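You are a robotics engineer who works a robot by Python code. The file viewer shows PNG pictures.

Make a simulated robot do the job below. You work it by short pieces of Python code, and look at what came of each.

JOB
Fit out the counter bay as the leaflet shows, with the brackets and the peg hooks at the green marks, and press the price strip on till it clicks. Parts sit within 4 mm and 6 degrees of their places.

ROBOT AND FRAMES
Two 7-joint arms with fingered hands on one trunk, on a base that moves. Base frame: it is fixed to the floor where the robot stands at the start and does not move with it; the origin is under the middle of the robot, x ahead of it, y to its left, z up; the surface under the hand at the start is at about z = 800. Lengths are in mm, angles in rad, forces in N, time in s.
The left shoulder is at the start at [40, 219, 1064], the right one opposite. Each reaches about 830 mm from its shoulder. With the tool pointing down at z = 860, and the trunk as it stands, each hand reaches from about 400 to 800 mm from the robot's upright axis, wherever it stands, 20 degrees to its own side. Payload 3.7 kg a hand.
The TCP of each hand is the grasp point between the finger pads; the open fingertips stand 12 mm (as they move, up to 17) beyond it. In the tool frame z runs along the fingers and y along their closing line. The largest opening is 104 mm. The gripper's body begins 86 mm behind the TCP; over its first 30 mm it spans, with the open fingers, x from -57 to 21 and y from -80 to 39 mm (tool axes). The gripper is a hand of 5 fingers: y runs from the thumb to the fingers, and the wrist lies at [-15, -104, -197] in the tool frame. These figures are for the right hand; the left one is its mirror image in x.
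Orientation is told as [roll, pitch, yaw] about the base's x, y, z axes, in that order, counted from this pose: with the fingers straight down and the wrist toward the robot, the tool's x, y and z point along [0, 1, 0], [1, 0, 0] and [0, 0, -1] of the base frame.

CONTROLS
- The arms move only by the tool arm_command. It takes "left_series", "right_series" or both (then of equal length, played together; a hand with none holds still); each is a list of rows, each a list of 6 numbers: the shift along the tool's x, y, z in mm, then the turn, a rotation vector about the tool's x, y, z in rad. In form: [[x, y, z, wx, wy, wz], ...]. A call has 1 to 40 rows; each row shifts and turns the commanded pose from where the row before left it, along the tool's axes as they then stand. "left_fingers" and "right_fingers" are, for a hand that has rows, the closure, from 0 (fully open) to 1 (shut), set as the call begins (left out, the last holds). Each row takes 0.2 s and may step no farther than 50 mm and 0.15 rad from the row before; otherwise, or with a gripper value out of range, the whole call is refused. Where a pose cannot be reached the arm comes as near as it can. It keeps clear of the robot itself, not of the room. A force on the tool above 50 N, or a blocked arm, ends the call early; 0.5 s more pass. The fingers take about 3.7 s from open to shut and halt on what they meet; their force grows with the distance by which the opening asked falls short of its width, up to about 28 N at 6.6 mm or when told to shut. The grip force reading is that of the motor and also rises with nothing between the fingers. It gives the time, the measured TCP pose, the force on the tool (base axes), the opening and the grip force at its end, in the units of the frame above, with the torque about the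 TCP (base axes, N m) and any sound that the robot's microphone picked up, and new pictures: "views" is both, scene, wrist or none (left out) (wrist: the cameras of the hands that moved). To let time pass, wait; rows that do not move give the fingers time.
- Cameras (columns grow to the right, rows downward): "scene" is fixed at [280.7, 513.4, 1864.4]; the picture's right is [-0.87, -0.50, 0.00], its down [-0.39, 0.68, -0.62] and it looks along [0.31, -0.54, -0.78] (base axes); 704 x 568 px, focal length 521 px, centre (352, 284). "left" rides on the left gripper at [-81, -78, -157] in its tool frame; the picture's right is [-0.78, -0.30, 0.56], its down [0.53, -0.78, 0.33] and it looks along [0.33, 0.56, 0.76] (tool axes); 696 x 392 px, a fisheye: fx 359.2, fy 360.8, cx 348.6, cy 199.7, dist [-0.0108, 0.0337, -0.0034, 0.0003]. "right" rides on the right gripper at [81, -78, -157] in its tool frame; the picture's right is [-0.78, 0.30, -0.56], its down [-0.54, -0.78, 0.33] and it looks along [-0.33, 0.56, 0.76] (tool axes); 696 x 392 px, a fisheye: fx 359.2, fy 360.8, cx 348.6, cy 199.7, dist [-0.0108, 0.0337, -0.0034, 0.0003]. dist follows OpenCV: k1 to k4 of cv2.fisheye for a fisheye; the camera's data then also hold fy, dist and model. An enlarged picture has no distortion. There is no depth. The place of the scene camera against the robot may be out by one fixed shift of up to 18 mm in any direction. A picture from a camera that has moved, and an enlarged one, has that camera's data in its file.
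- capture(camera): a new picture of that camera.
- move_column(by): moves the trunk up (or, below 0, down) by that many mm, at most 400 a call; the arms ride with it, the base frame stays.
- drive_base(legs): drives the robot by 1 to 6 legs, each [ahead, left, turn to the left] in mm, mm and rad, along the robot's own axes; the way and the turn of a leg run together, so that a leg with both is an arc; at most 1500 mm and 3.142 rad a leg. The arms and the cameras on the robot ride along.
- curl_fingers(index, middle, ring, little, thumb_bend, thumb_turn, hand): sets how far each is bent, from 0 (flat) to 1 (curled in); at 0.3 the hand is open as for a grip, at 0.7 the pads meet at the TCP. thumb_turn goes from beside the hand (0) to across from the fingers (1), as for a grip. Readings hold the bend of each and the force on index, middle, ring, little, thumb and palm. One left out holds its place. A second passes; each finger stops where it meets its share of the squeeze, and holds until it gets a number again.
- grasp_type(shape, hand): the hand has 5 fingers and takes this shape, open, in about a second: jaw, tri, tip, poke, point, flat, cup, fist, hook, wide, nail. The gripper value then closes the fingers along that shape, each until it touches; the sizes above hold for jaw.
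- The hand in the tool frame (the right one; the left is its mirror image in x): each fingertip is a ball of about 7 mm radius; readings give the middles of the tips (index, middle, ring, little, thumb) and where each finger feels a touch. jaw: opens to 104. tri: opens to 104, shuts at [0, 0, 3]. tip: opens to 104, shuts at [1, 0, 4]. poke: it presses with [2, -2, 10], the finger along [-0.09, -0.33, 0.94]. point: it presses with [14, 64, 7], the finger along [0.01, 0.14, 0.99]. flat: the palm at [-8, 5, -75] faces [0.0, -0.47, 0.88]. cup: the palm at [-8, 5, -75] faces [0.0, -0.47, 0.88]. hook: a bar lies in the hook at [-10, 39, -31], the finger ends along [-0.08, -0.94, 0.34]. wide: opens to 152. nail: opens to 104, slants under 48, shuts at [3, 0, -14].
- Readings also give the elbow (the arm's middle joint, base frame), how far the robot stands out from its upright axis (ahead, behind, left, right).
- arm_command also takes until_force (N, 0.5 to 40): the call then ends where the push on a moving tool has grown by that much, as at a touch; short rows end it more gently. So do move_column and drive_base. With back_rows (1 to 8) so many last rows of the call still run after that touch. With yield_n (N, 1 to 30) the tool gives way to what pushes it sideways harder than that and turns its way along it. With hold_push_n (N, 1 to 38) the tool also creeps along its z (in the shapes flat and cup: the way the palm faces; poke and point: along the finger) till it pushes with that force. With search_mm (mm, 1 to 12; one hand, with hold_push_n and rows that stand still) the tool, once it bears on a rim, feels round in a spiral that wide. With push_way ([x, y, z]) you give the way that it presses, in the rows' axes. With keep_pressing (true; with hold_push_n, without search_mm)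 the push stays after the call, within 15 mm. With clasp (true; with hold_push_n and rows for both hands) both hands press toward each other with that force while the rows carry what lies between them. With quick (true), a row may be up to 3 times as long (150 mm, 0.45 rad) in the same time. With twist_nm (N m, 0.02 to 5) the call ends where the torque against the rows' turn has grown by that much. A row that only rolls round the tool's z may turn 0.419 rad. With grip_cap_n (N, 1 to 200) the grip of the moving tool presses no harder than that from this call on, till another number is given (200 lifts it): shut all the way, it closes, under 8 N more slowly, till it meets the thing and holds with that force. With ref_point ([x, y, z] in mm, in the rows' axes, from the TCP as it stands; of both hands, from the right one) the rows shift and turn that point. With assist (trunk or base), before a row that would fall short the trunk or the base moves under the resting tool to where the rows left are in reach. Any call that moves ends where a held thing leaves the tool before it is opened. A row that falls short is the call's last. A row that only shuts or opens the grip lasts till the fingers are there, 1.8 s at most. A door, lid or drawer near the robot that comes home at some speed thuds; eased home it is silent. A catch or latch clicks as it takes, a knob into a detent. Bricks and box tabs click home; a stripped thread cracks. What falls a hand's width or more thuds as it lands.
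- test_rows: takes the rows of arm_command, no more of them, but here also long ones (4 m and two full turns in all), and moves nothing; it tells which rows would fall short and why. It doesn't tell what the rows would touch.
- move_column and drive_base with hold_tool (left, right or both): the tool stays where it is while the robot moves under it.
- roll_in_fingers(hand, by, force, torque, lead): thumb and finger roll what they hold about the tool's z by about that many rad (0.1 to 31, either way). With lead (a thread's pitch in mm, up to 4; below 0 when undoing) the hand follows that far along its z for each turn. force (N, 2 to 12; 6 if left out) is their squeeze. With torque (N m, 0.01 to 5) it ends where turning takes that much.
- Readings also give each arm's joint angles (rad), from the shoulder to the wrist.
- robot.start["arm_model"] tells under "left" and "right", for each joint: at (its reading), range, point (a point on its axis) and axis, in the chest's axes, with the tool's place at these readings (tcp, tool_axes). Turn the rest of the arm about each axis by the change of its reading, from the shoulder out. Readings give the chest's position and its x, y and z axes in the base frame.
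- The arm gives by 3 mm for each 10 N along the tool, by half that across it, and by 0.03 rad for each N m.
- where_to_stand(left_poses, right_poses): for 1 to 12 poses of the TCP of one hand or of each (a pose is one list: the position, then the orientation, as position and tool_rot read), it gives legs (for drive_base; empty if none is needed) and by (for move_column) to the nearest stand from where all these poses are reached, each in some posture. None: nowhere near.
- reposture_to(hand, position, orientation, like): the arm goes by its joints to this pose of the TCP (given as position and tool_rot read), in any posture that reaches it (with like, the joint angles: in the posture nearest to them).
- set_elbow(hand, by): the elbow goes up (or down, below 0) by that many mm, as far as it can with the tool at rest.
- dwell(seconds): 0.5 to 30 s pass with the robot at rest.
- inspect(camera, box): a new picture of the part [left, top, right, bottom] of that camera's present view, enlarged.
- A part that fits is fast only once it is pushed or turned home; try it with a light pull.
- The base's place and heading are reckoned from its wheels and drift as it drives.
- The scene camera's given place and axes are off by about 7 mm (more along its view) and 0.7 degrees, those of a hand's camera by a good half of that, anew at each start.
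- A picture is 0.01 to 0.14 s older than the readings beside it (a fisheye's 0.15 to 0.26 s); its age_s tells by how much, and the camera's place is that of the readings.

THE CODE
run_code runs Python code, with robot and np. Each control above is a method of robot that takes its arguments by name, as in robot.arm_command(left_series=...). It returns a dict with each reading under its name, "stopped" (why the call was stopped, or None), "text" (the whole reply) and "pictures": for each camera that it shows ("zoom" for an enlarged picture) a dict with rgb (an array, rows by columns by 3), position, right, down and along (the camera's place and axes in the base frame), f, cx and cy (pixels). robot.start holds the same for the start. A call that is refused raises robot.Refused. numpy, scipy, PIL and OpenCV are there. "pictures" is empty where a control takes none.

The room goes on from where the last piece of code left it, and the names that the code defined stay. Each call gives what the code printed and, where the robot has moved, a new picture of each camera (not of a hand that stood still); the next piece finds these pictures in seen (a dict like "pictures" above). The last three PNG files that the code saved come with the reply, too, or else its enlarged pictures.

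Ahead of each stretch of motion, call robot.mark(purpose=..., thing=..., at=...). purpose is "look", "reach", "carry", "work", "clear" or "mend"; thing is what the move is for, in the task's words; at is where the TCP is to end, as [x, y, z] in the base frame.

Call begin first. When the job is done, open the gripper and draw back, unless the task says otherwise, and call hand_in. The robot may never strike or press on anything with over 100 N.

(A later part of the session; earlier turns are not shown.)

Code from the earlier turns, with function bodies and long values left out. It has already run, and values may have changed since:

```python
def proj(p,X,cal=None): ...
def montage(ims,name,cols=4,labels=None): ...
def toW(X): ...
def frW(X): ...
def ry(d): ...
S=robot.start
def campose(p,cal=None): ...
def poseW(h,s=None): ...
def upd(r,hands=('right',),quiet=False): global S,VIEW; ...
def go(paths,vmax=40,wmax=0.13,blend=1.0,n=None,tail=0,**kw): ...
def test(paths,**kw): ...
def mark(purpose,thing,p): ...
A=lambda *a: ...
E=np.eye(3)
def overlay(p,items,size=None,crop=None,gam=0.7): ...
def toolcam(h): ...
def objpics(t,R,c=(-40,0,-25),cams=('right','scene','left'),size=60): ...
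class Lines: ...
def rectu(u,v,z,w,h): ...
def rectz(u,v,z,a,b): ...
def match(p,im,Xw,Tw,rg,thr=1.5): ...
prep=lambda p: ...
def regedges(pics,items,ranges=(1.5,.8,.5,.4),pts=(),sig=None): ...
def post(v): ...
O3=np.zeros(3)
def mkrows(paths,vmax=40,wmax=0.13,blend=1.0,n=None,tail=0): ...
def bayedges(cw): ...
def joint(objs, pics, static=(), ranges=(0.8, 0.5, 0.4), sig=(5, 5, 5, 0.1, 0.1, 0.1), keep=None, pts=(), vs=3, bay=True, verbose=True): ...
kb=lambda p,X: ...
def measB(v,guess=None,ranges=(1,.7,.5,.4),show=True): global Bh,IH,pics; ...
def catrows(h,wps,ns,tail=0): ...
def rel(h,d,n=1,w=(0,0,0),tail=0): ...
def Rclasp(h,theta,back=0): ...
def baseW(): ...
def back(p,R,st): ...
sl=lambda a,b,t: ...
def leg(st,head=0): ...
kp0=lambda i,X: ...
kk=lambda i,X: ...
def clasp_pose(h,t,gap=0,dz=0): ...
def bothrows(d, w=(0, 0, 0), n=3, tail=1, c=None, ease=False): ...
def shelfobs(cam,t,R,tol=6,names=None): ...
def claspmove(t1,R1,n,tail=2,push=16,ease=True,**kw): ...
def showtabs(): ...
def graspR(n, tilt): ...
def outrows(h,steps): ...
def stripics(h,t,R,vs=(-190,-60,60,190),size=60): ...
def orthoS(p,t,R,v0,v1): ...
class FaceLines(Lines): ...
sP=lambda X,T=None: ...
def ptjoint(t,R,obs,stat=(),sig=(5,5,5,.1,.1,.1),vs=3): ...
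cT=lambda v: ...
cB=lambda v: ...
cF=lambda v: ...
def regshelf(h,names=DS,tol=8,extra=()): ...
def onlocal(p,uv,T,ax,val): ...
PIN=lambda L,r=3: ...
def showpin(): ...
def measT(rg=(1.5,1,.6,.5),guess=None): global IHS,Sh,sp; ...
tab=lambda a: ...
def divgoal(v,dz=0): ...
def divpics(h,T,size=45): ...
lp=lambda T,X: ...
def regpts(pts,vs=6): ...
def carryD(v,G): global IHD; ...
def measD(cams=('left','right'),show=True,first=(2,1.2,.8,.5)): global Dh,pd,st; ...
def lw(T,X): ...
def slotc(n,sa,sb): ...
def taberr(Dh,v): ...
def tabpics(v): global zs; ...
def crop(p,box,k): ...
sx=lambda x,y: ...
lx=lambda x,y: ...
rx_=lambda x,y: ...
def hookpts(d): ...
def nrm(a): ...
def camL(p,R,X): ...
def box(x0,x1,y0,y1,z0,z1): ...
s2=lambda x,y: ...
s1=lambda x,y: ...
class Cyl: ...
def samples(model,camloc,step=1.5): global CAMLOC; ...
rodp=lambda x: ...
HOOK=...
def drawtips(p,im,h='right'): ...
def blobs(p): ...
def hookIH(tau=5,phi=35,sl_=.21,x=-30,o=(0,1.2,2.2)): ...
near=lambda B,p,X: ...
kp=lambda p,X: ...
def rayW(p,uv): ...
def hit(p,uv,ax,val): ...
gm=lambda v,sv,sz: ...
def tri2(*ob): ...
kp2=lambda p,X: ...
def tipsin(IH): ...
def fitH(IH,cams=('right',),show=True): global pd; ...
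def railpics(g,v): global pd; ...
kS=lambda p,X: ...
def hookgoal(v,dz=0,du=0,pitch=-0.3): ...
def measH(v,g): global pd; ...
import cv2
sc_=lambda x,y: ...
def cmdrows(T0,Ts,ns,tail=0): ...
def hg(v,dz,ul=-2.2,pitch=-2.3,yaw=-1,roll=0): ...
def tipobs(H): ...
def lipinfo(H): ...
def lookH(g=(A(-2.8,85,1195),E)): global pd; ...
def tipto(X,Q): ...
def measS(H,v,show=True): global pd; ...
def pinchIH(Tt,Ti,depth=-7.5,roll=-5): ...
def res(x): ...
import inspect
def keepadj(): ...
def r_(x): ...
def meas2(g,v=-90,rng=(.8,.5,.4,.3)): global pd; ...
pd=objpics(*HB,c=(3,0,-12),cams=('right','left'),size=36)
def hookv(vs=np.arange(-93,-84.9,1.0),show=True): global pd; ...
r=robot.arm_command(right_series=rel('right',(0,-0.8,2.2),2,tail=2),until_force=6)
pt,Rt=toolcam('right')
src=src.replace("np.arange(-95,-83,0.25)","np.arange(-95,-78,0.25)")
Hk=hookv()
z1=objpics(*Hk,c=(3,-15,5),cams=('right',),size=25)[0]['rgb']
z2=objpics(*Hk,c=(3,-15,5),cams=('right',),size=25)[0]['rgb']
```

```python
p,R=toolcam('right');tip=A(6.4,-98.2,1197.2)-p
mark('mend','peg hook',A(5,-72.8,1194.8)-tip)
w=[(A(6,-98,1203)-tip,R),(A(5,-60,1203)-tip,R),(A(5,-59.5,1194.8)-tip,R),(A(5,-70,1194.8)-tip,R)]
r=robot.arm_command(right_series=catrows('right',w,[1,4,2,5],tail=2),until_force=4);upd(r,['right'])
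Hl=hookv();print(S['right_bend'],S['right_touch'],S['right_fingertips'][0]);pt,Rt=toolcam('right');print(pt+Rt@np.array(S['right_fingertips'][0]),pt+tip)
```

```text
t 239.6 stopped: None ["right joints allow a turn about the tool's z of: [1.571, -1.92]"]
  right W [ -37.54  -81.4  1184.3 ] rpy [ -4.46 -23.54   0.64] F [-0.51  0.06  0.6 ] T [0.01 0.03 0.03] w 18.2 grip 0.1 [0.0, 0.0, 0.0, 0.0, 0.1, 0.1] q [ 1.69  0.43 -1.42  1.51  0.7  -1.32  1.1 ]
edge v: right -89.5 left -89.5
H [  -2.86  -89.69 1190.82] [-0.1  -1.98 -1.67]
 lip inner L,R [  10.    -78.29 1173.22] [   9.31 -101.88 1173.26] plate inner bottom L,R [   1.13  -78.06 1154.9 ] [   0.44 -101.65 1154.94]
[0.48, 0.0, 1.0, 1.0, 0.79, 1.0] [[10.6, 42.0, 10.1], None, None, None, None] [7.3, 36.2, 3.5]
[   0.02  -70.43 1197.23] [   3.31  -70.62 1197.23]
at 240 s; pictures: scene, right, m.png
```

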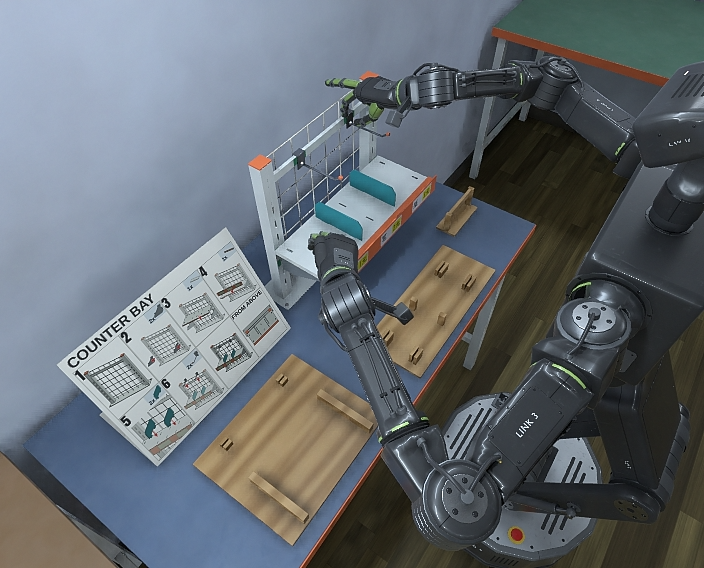

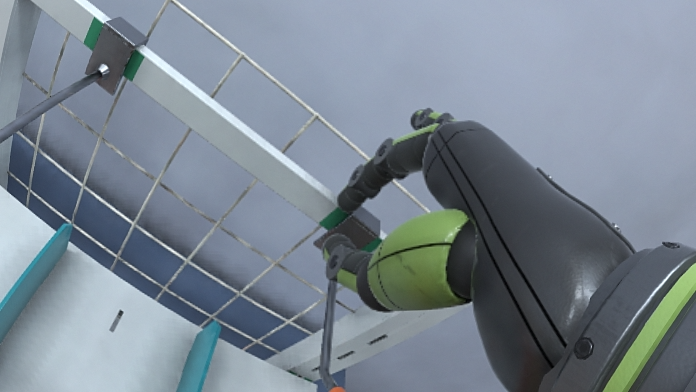

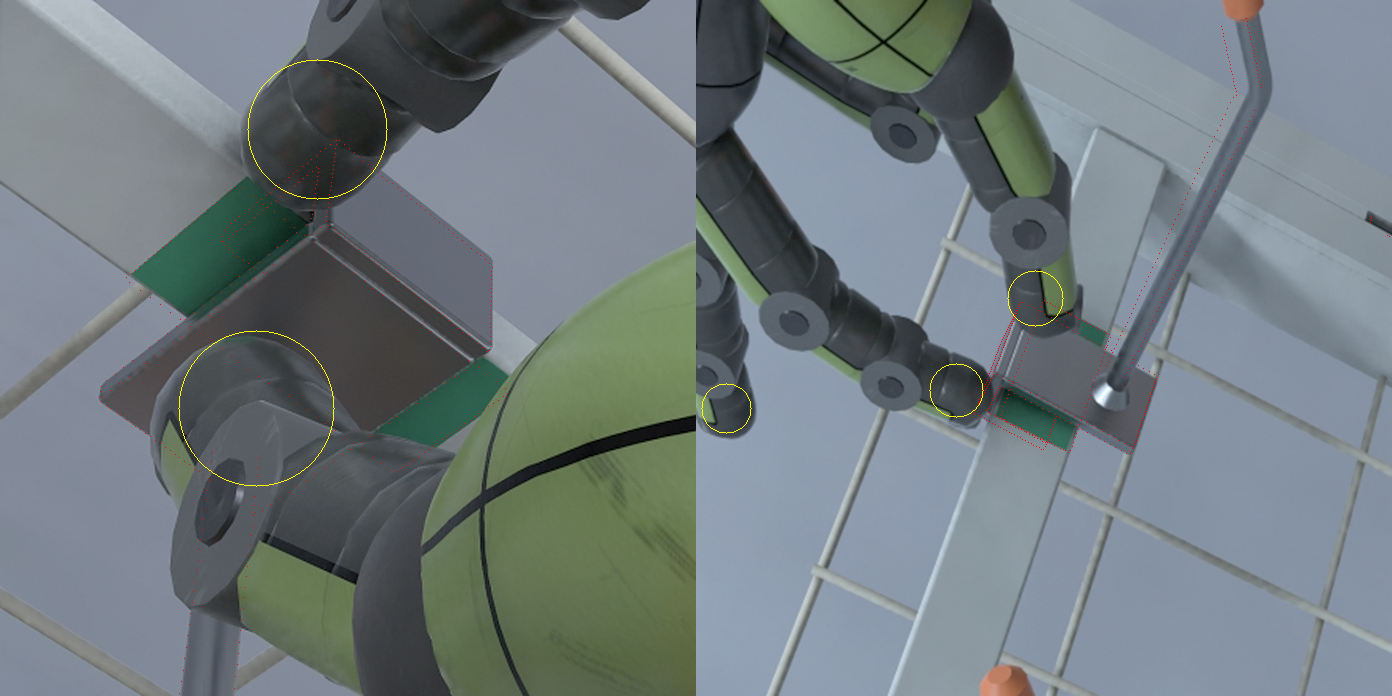

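```python
p,R=toolcam('right')
mark('clear','peg hook',A(-215,-190,1215))
r=robot.arm_command(right_series=catrows('right',[(p+A(0,4,4),R),(p+A(-3,6,22),R),(p+A(-25,0,42),R),(A(-115,-110,1232),R)],[1,2,1,3],tail=2));upd(r,['right'])
Hm=hookv()
```

```text
t 241.7 stopped: None ["right joints allow a turn about the tool's z of: [2.443, -2.618]"]
  right W [-116.84 -112.73 1227.33] rpy [ -4.46 -23.54   0.64] F [ 0.02 -0.2  -1.  ] T [ 0.   -0.01  0.  ] w 18.5 grip 0.1 [0.0, 0.0, 0.0, 0.0, 0.0, 0.0] q [ 1.77  0.6  -1.35  1.84  0.81 -1.51  1.14]
edge v: right -89.5 left -89.5
H [  -3.32  -89.31 1190.84] [ 0.05 -1.58 -1.06]
 lip inner L,R [   9.29  -77.73 1173.18] [   8.85 -101.32 1173.16] plate inner bottom L,R [   0.29  -77.54 1154.93] [  -0.14 -101.14 1154.91]
at 242 s; pictures: scene, right, m.png
```

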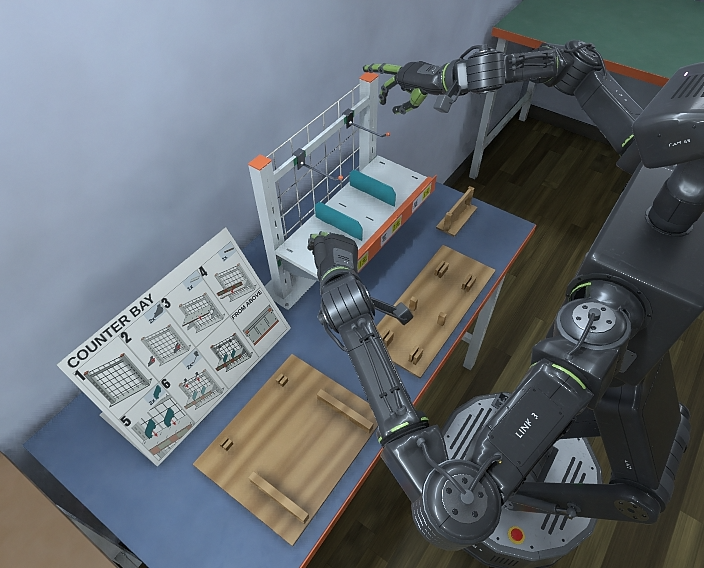

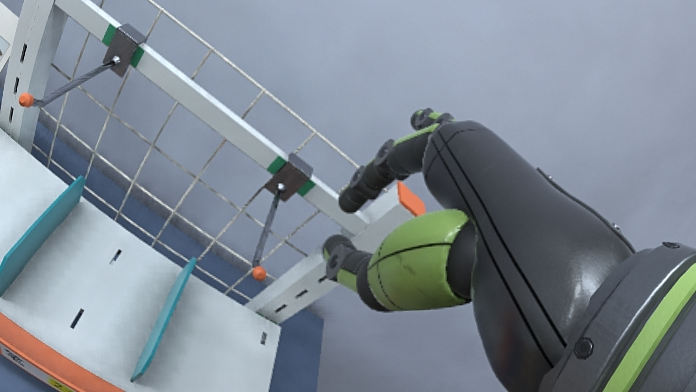

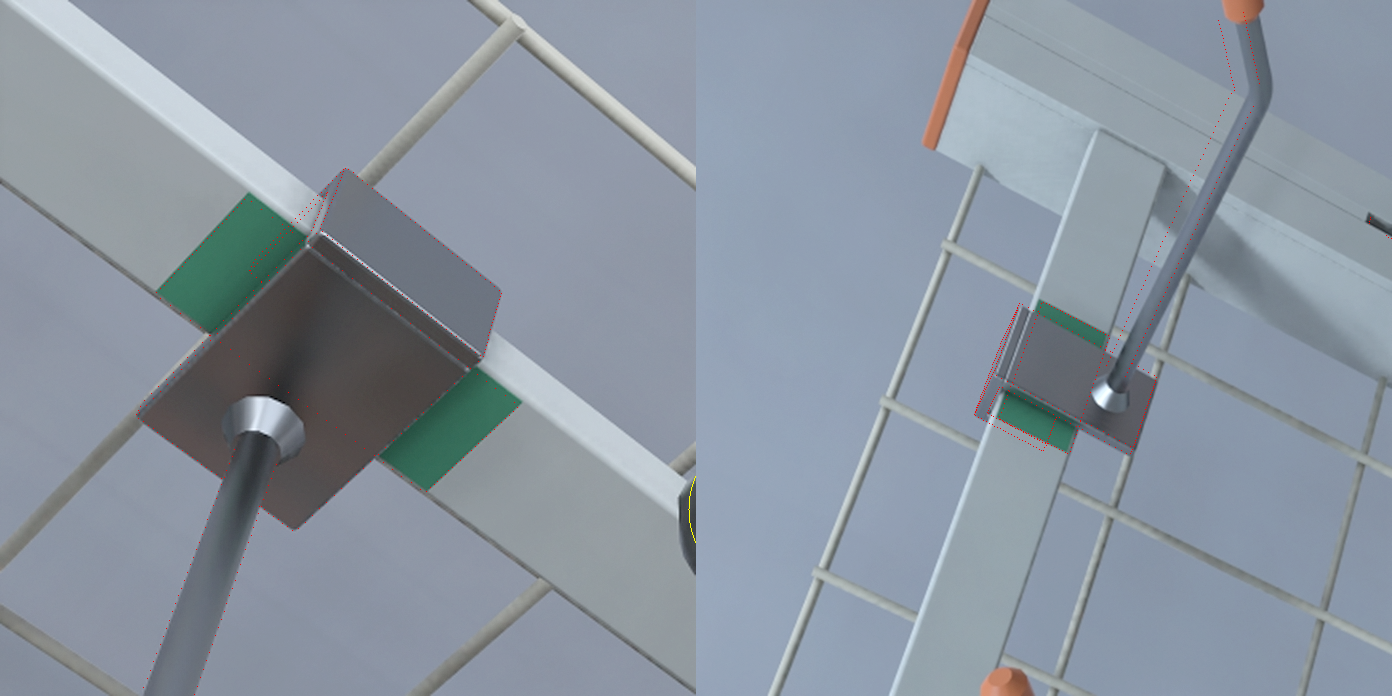

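```python
HB=measS((A(-3.1,-89.3,1189.8),ry(-3.0)),-90)
a=robot.inspect(camera='scene',box=[50,215,300,470])['pictures']['zoom']['rgb']
b=robot.inspect(camera='scene',box=[230,55,460,320])['pictures']['zoom']['rgb']
c=robot.inspect(camera='scene',box=[205,275,305,375])['pictures']['zoom']['rgb']
d=robot.inspect(camera='scene',box=[125,320,265,460])['pictures']['zoom']['rgb']
from PIL import Image
W_=Image.new('RGB',(1420,1300))
for im,xy in zip((a,b,c,d),((0,0),(710,0),(0,650),(710,650))): W_.paste(Image.fromarray(im),xy);print(im.shape)
W_.save('fin.png')
print(poseW('left'))
```

```text
obj [  -3.34  -89.32 1190.28] [-0.18 -3.14 -0.7 ] moved [-0.24 -0.02  0.48] [-0.18 -0.14 -0.71]
   [(('left', 124), array([-1.75,  0.74,  2.13]), array([ 0.01, -0.16, -0.08])), (('right', 124), array([ 1.87, -2.25, -0.94]), array([ 0.33, -0.05,  0.01]))]
   [('r', 0, 138, 0.77), ('r', -1, 36, 1.88), ('l', 0, 186, 0.61), ('l', -1, 35, 0.6), ('s', 0, 191, 0.7), ('r', 0, 139, 0.65), ('r', -1, 34, 0.96), ('r', -1, 35, 0.15), ('l', -1, 37, 0.21)]
H [  -3.34  -89.32 1190.28] [-0.18 -3.14 -0.7 ]
 lip inner L,R [   9.67  -77.74 1172.92] [   9.38 -101.34 1172.99] plate inner bottom L,R [   1.17  -77.69 1154.43] [   0.88 -101.29 1154.5 ]
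tips [array([ -79.8, -103.2, 1240.1]), array([ -26.3, -117.5, 1289.9]), array([-150. , -130.1, 1285. ]), array([-150.2, -140.7, 1291.1]), array([-111.9, -104.2, 1231.7])]
(568, 704, 3)
(568, 704, 3)
(568, 704, 3)
(568, 704, 3)
(array([-208.31,  272.76, 1138.16]), array([[ 0.75,  0.35,  0.56],
       [ 0.51, -0.85, -0.15],
       [ 0.43,  0.4 , -0.81]]))
at 242 s; pictures: m.png, fin.png
```

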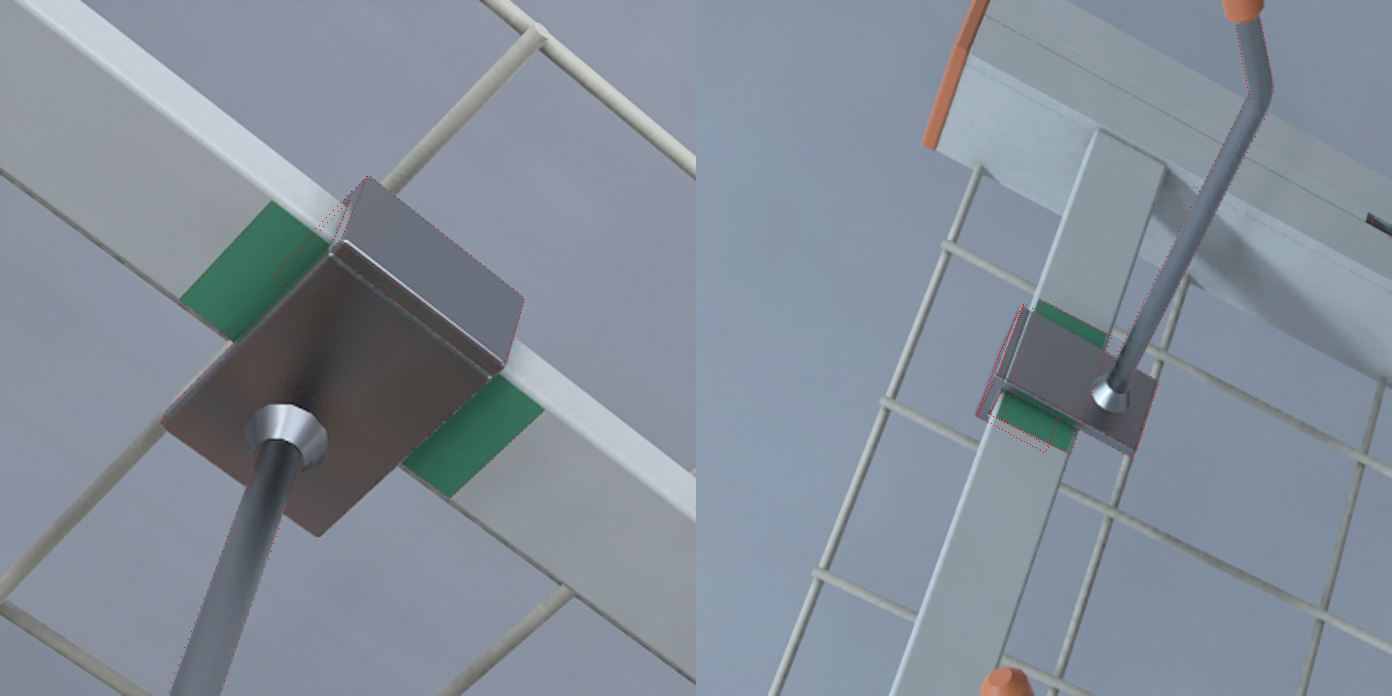

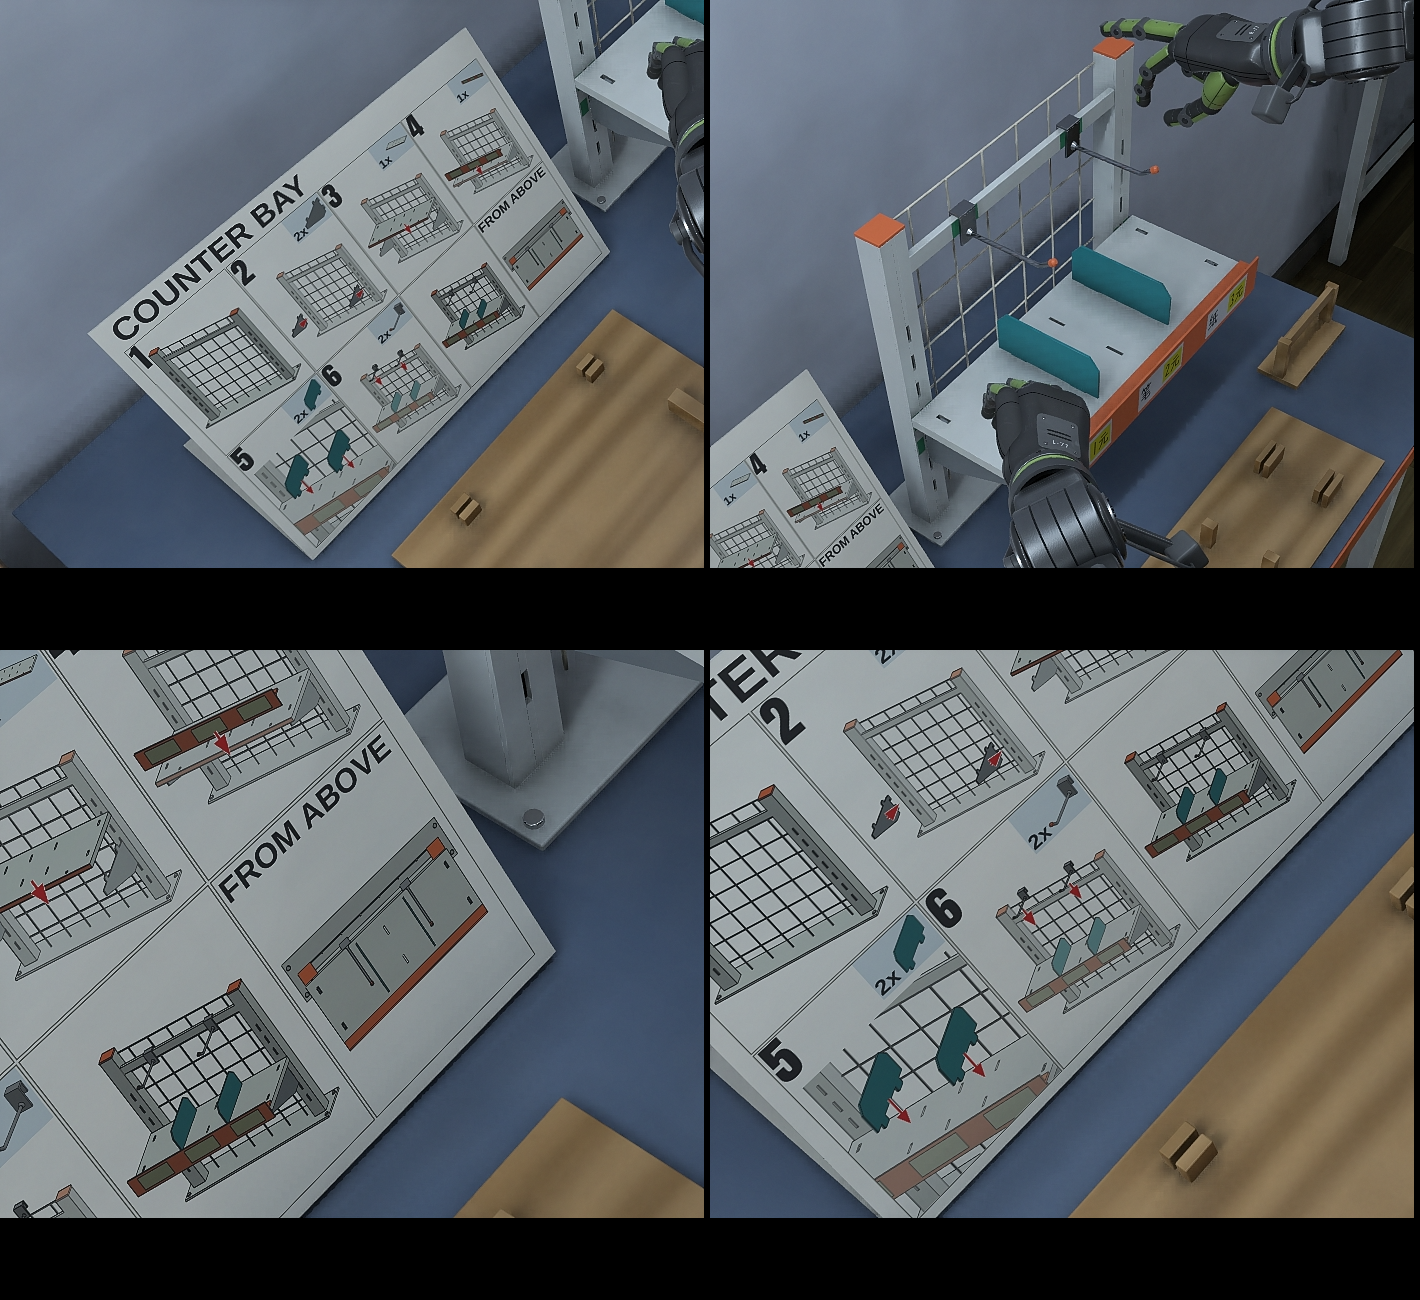

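```python
pr_,Rr=toolcam('right');pl_,Rl=toolcam('left')
P={'right':[(A(-215,-200,1215),ry(-8)@Rr)],'left':[(pl_+A(-45,20,10),Rl)]}
test(P)
mark('clear','counter bay',A(-215,-200,1215))
r=go(P,n=9,right_fingers=0.0,left_fingers=0.0)
print(S['right_bend'],S['left_bend'])
b=robot.inspect(camera='scene',box=[230,55,460,320])['pictures']['zoom']['rgb']
Image.fromarray(b).save('fin.png')
```

```text
every row is in reach
left fingertips at the last pose, as now bent (base frame): [[604.0, 14.0, 1150.0], [617.0, 22.0, 1157.0], [629.0, 30.0, 1168.0], [634.0, 37.0, 1185.0], [595.0, 56.0, 1137.0]]
right fingertips at the last pose, as now bent (base frame): [[631.0, -457.0, 1228.0], [677.0, -475.0, 1286.0], [554.0, -478.0, 1263.0], [552.0, -488.0, 1268.0], [600.0, -456.0, 1216.0]]
t 244.6 stopped: None ["left joints allow a turn about the tool's z of: [2.967, -0.175]", "right joints allow a turn about the tool's z of: [1.571, -4.189]"]
  right W [-218.8  -204.65 1213.71] rpy [ -4.46 -31.33   0.88] F [ 0.16  0.42 -0.3 ] T [-0.    0.01 -0.02] w 101.3 grip 0.0 [0.0, 0.1, 0.0, 0.0, 0.1, 0.0] q [ 1.72  1.06 -1.3   2.37  0.76 -1.51  1.24]
  left W [-253.87  292.38 1148.65] rpy [ 27.88 -23.18 -67.61] F [ 0.85 -0.53 -0.6 ] T [-0.02  0.01  0.06] w 98.0 grip 0.1 [0.0, 0.0, 0.0, 0.1, 0.1, 0.0] q [ 1.35  1.64 -1.19  2.14  2.07 -0.6  -0.93]
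   err [-3.8  -4.65 -1.29] [0.11 0.42 0.09]
   err [-2.94 -0.38  0.98] [0.26 0.09 0.03]
[0.31, 0.3, 0.3, 0.31, 0.33, 0.97] [0.3, 0.3, 0.3, 0.32, 0.35, 0.97]
at 245 s; pictures: scene, right, left, fin.png
```

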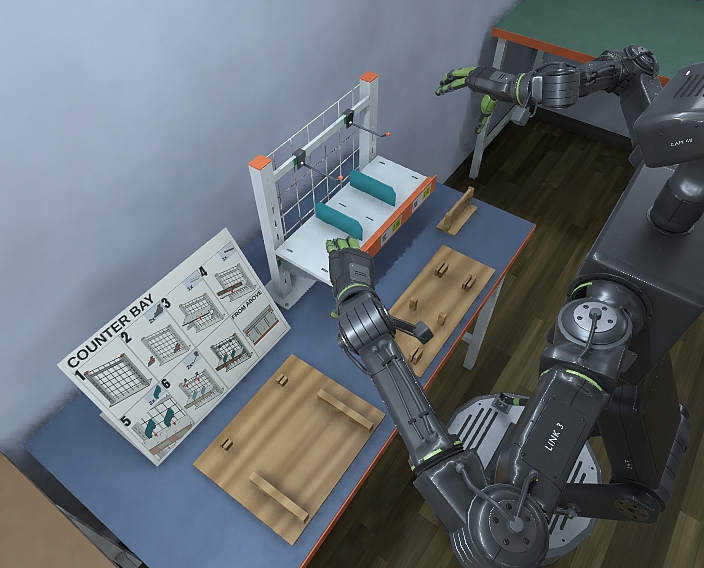

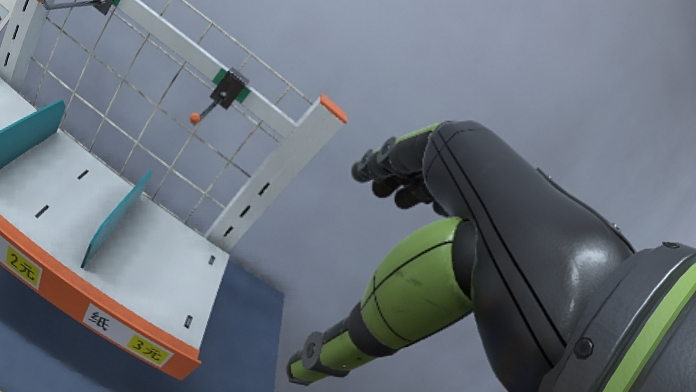

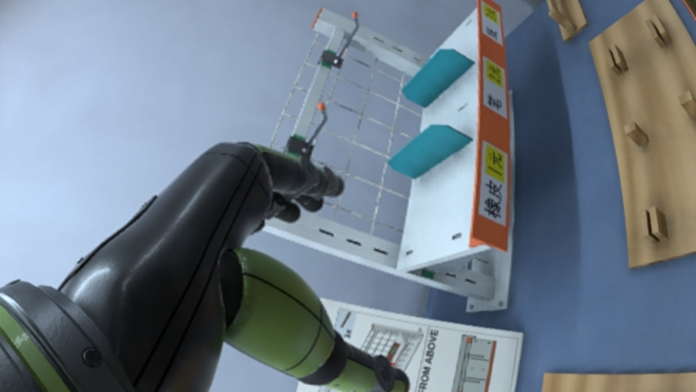

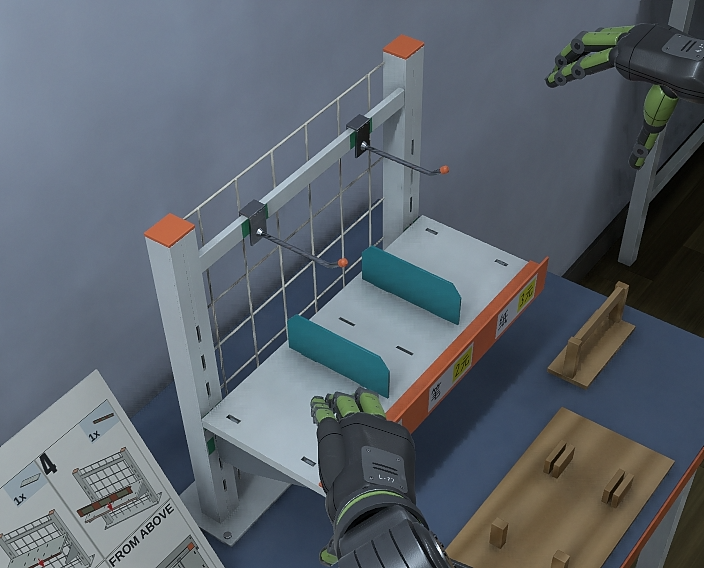

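Request:
hand_in()

```text
Handed in.
```

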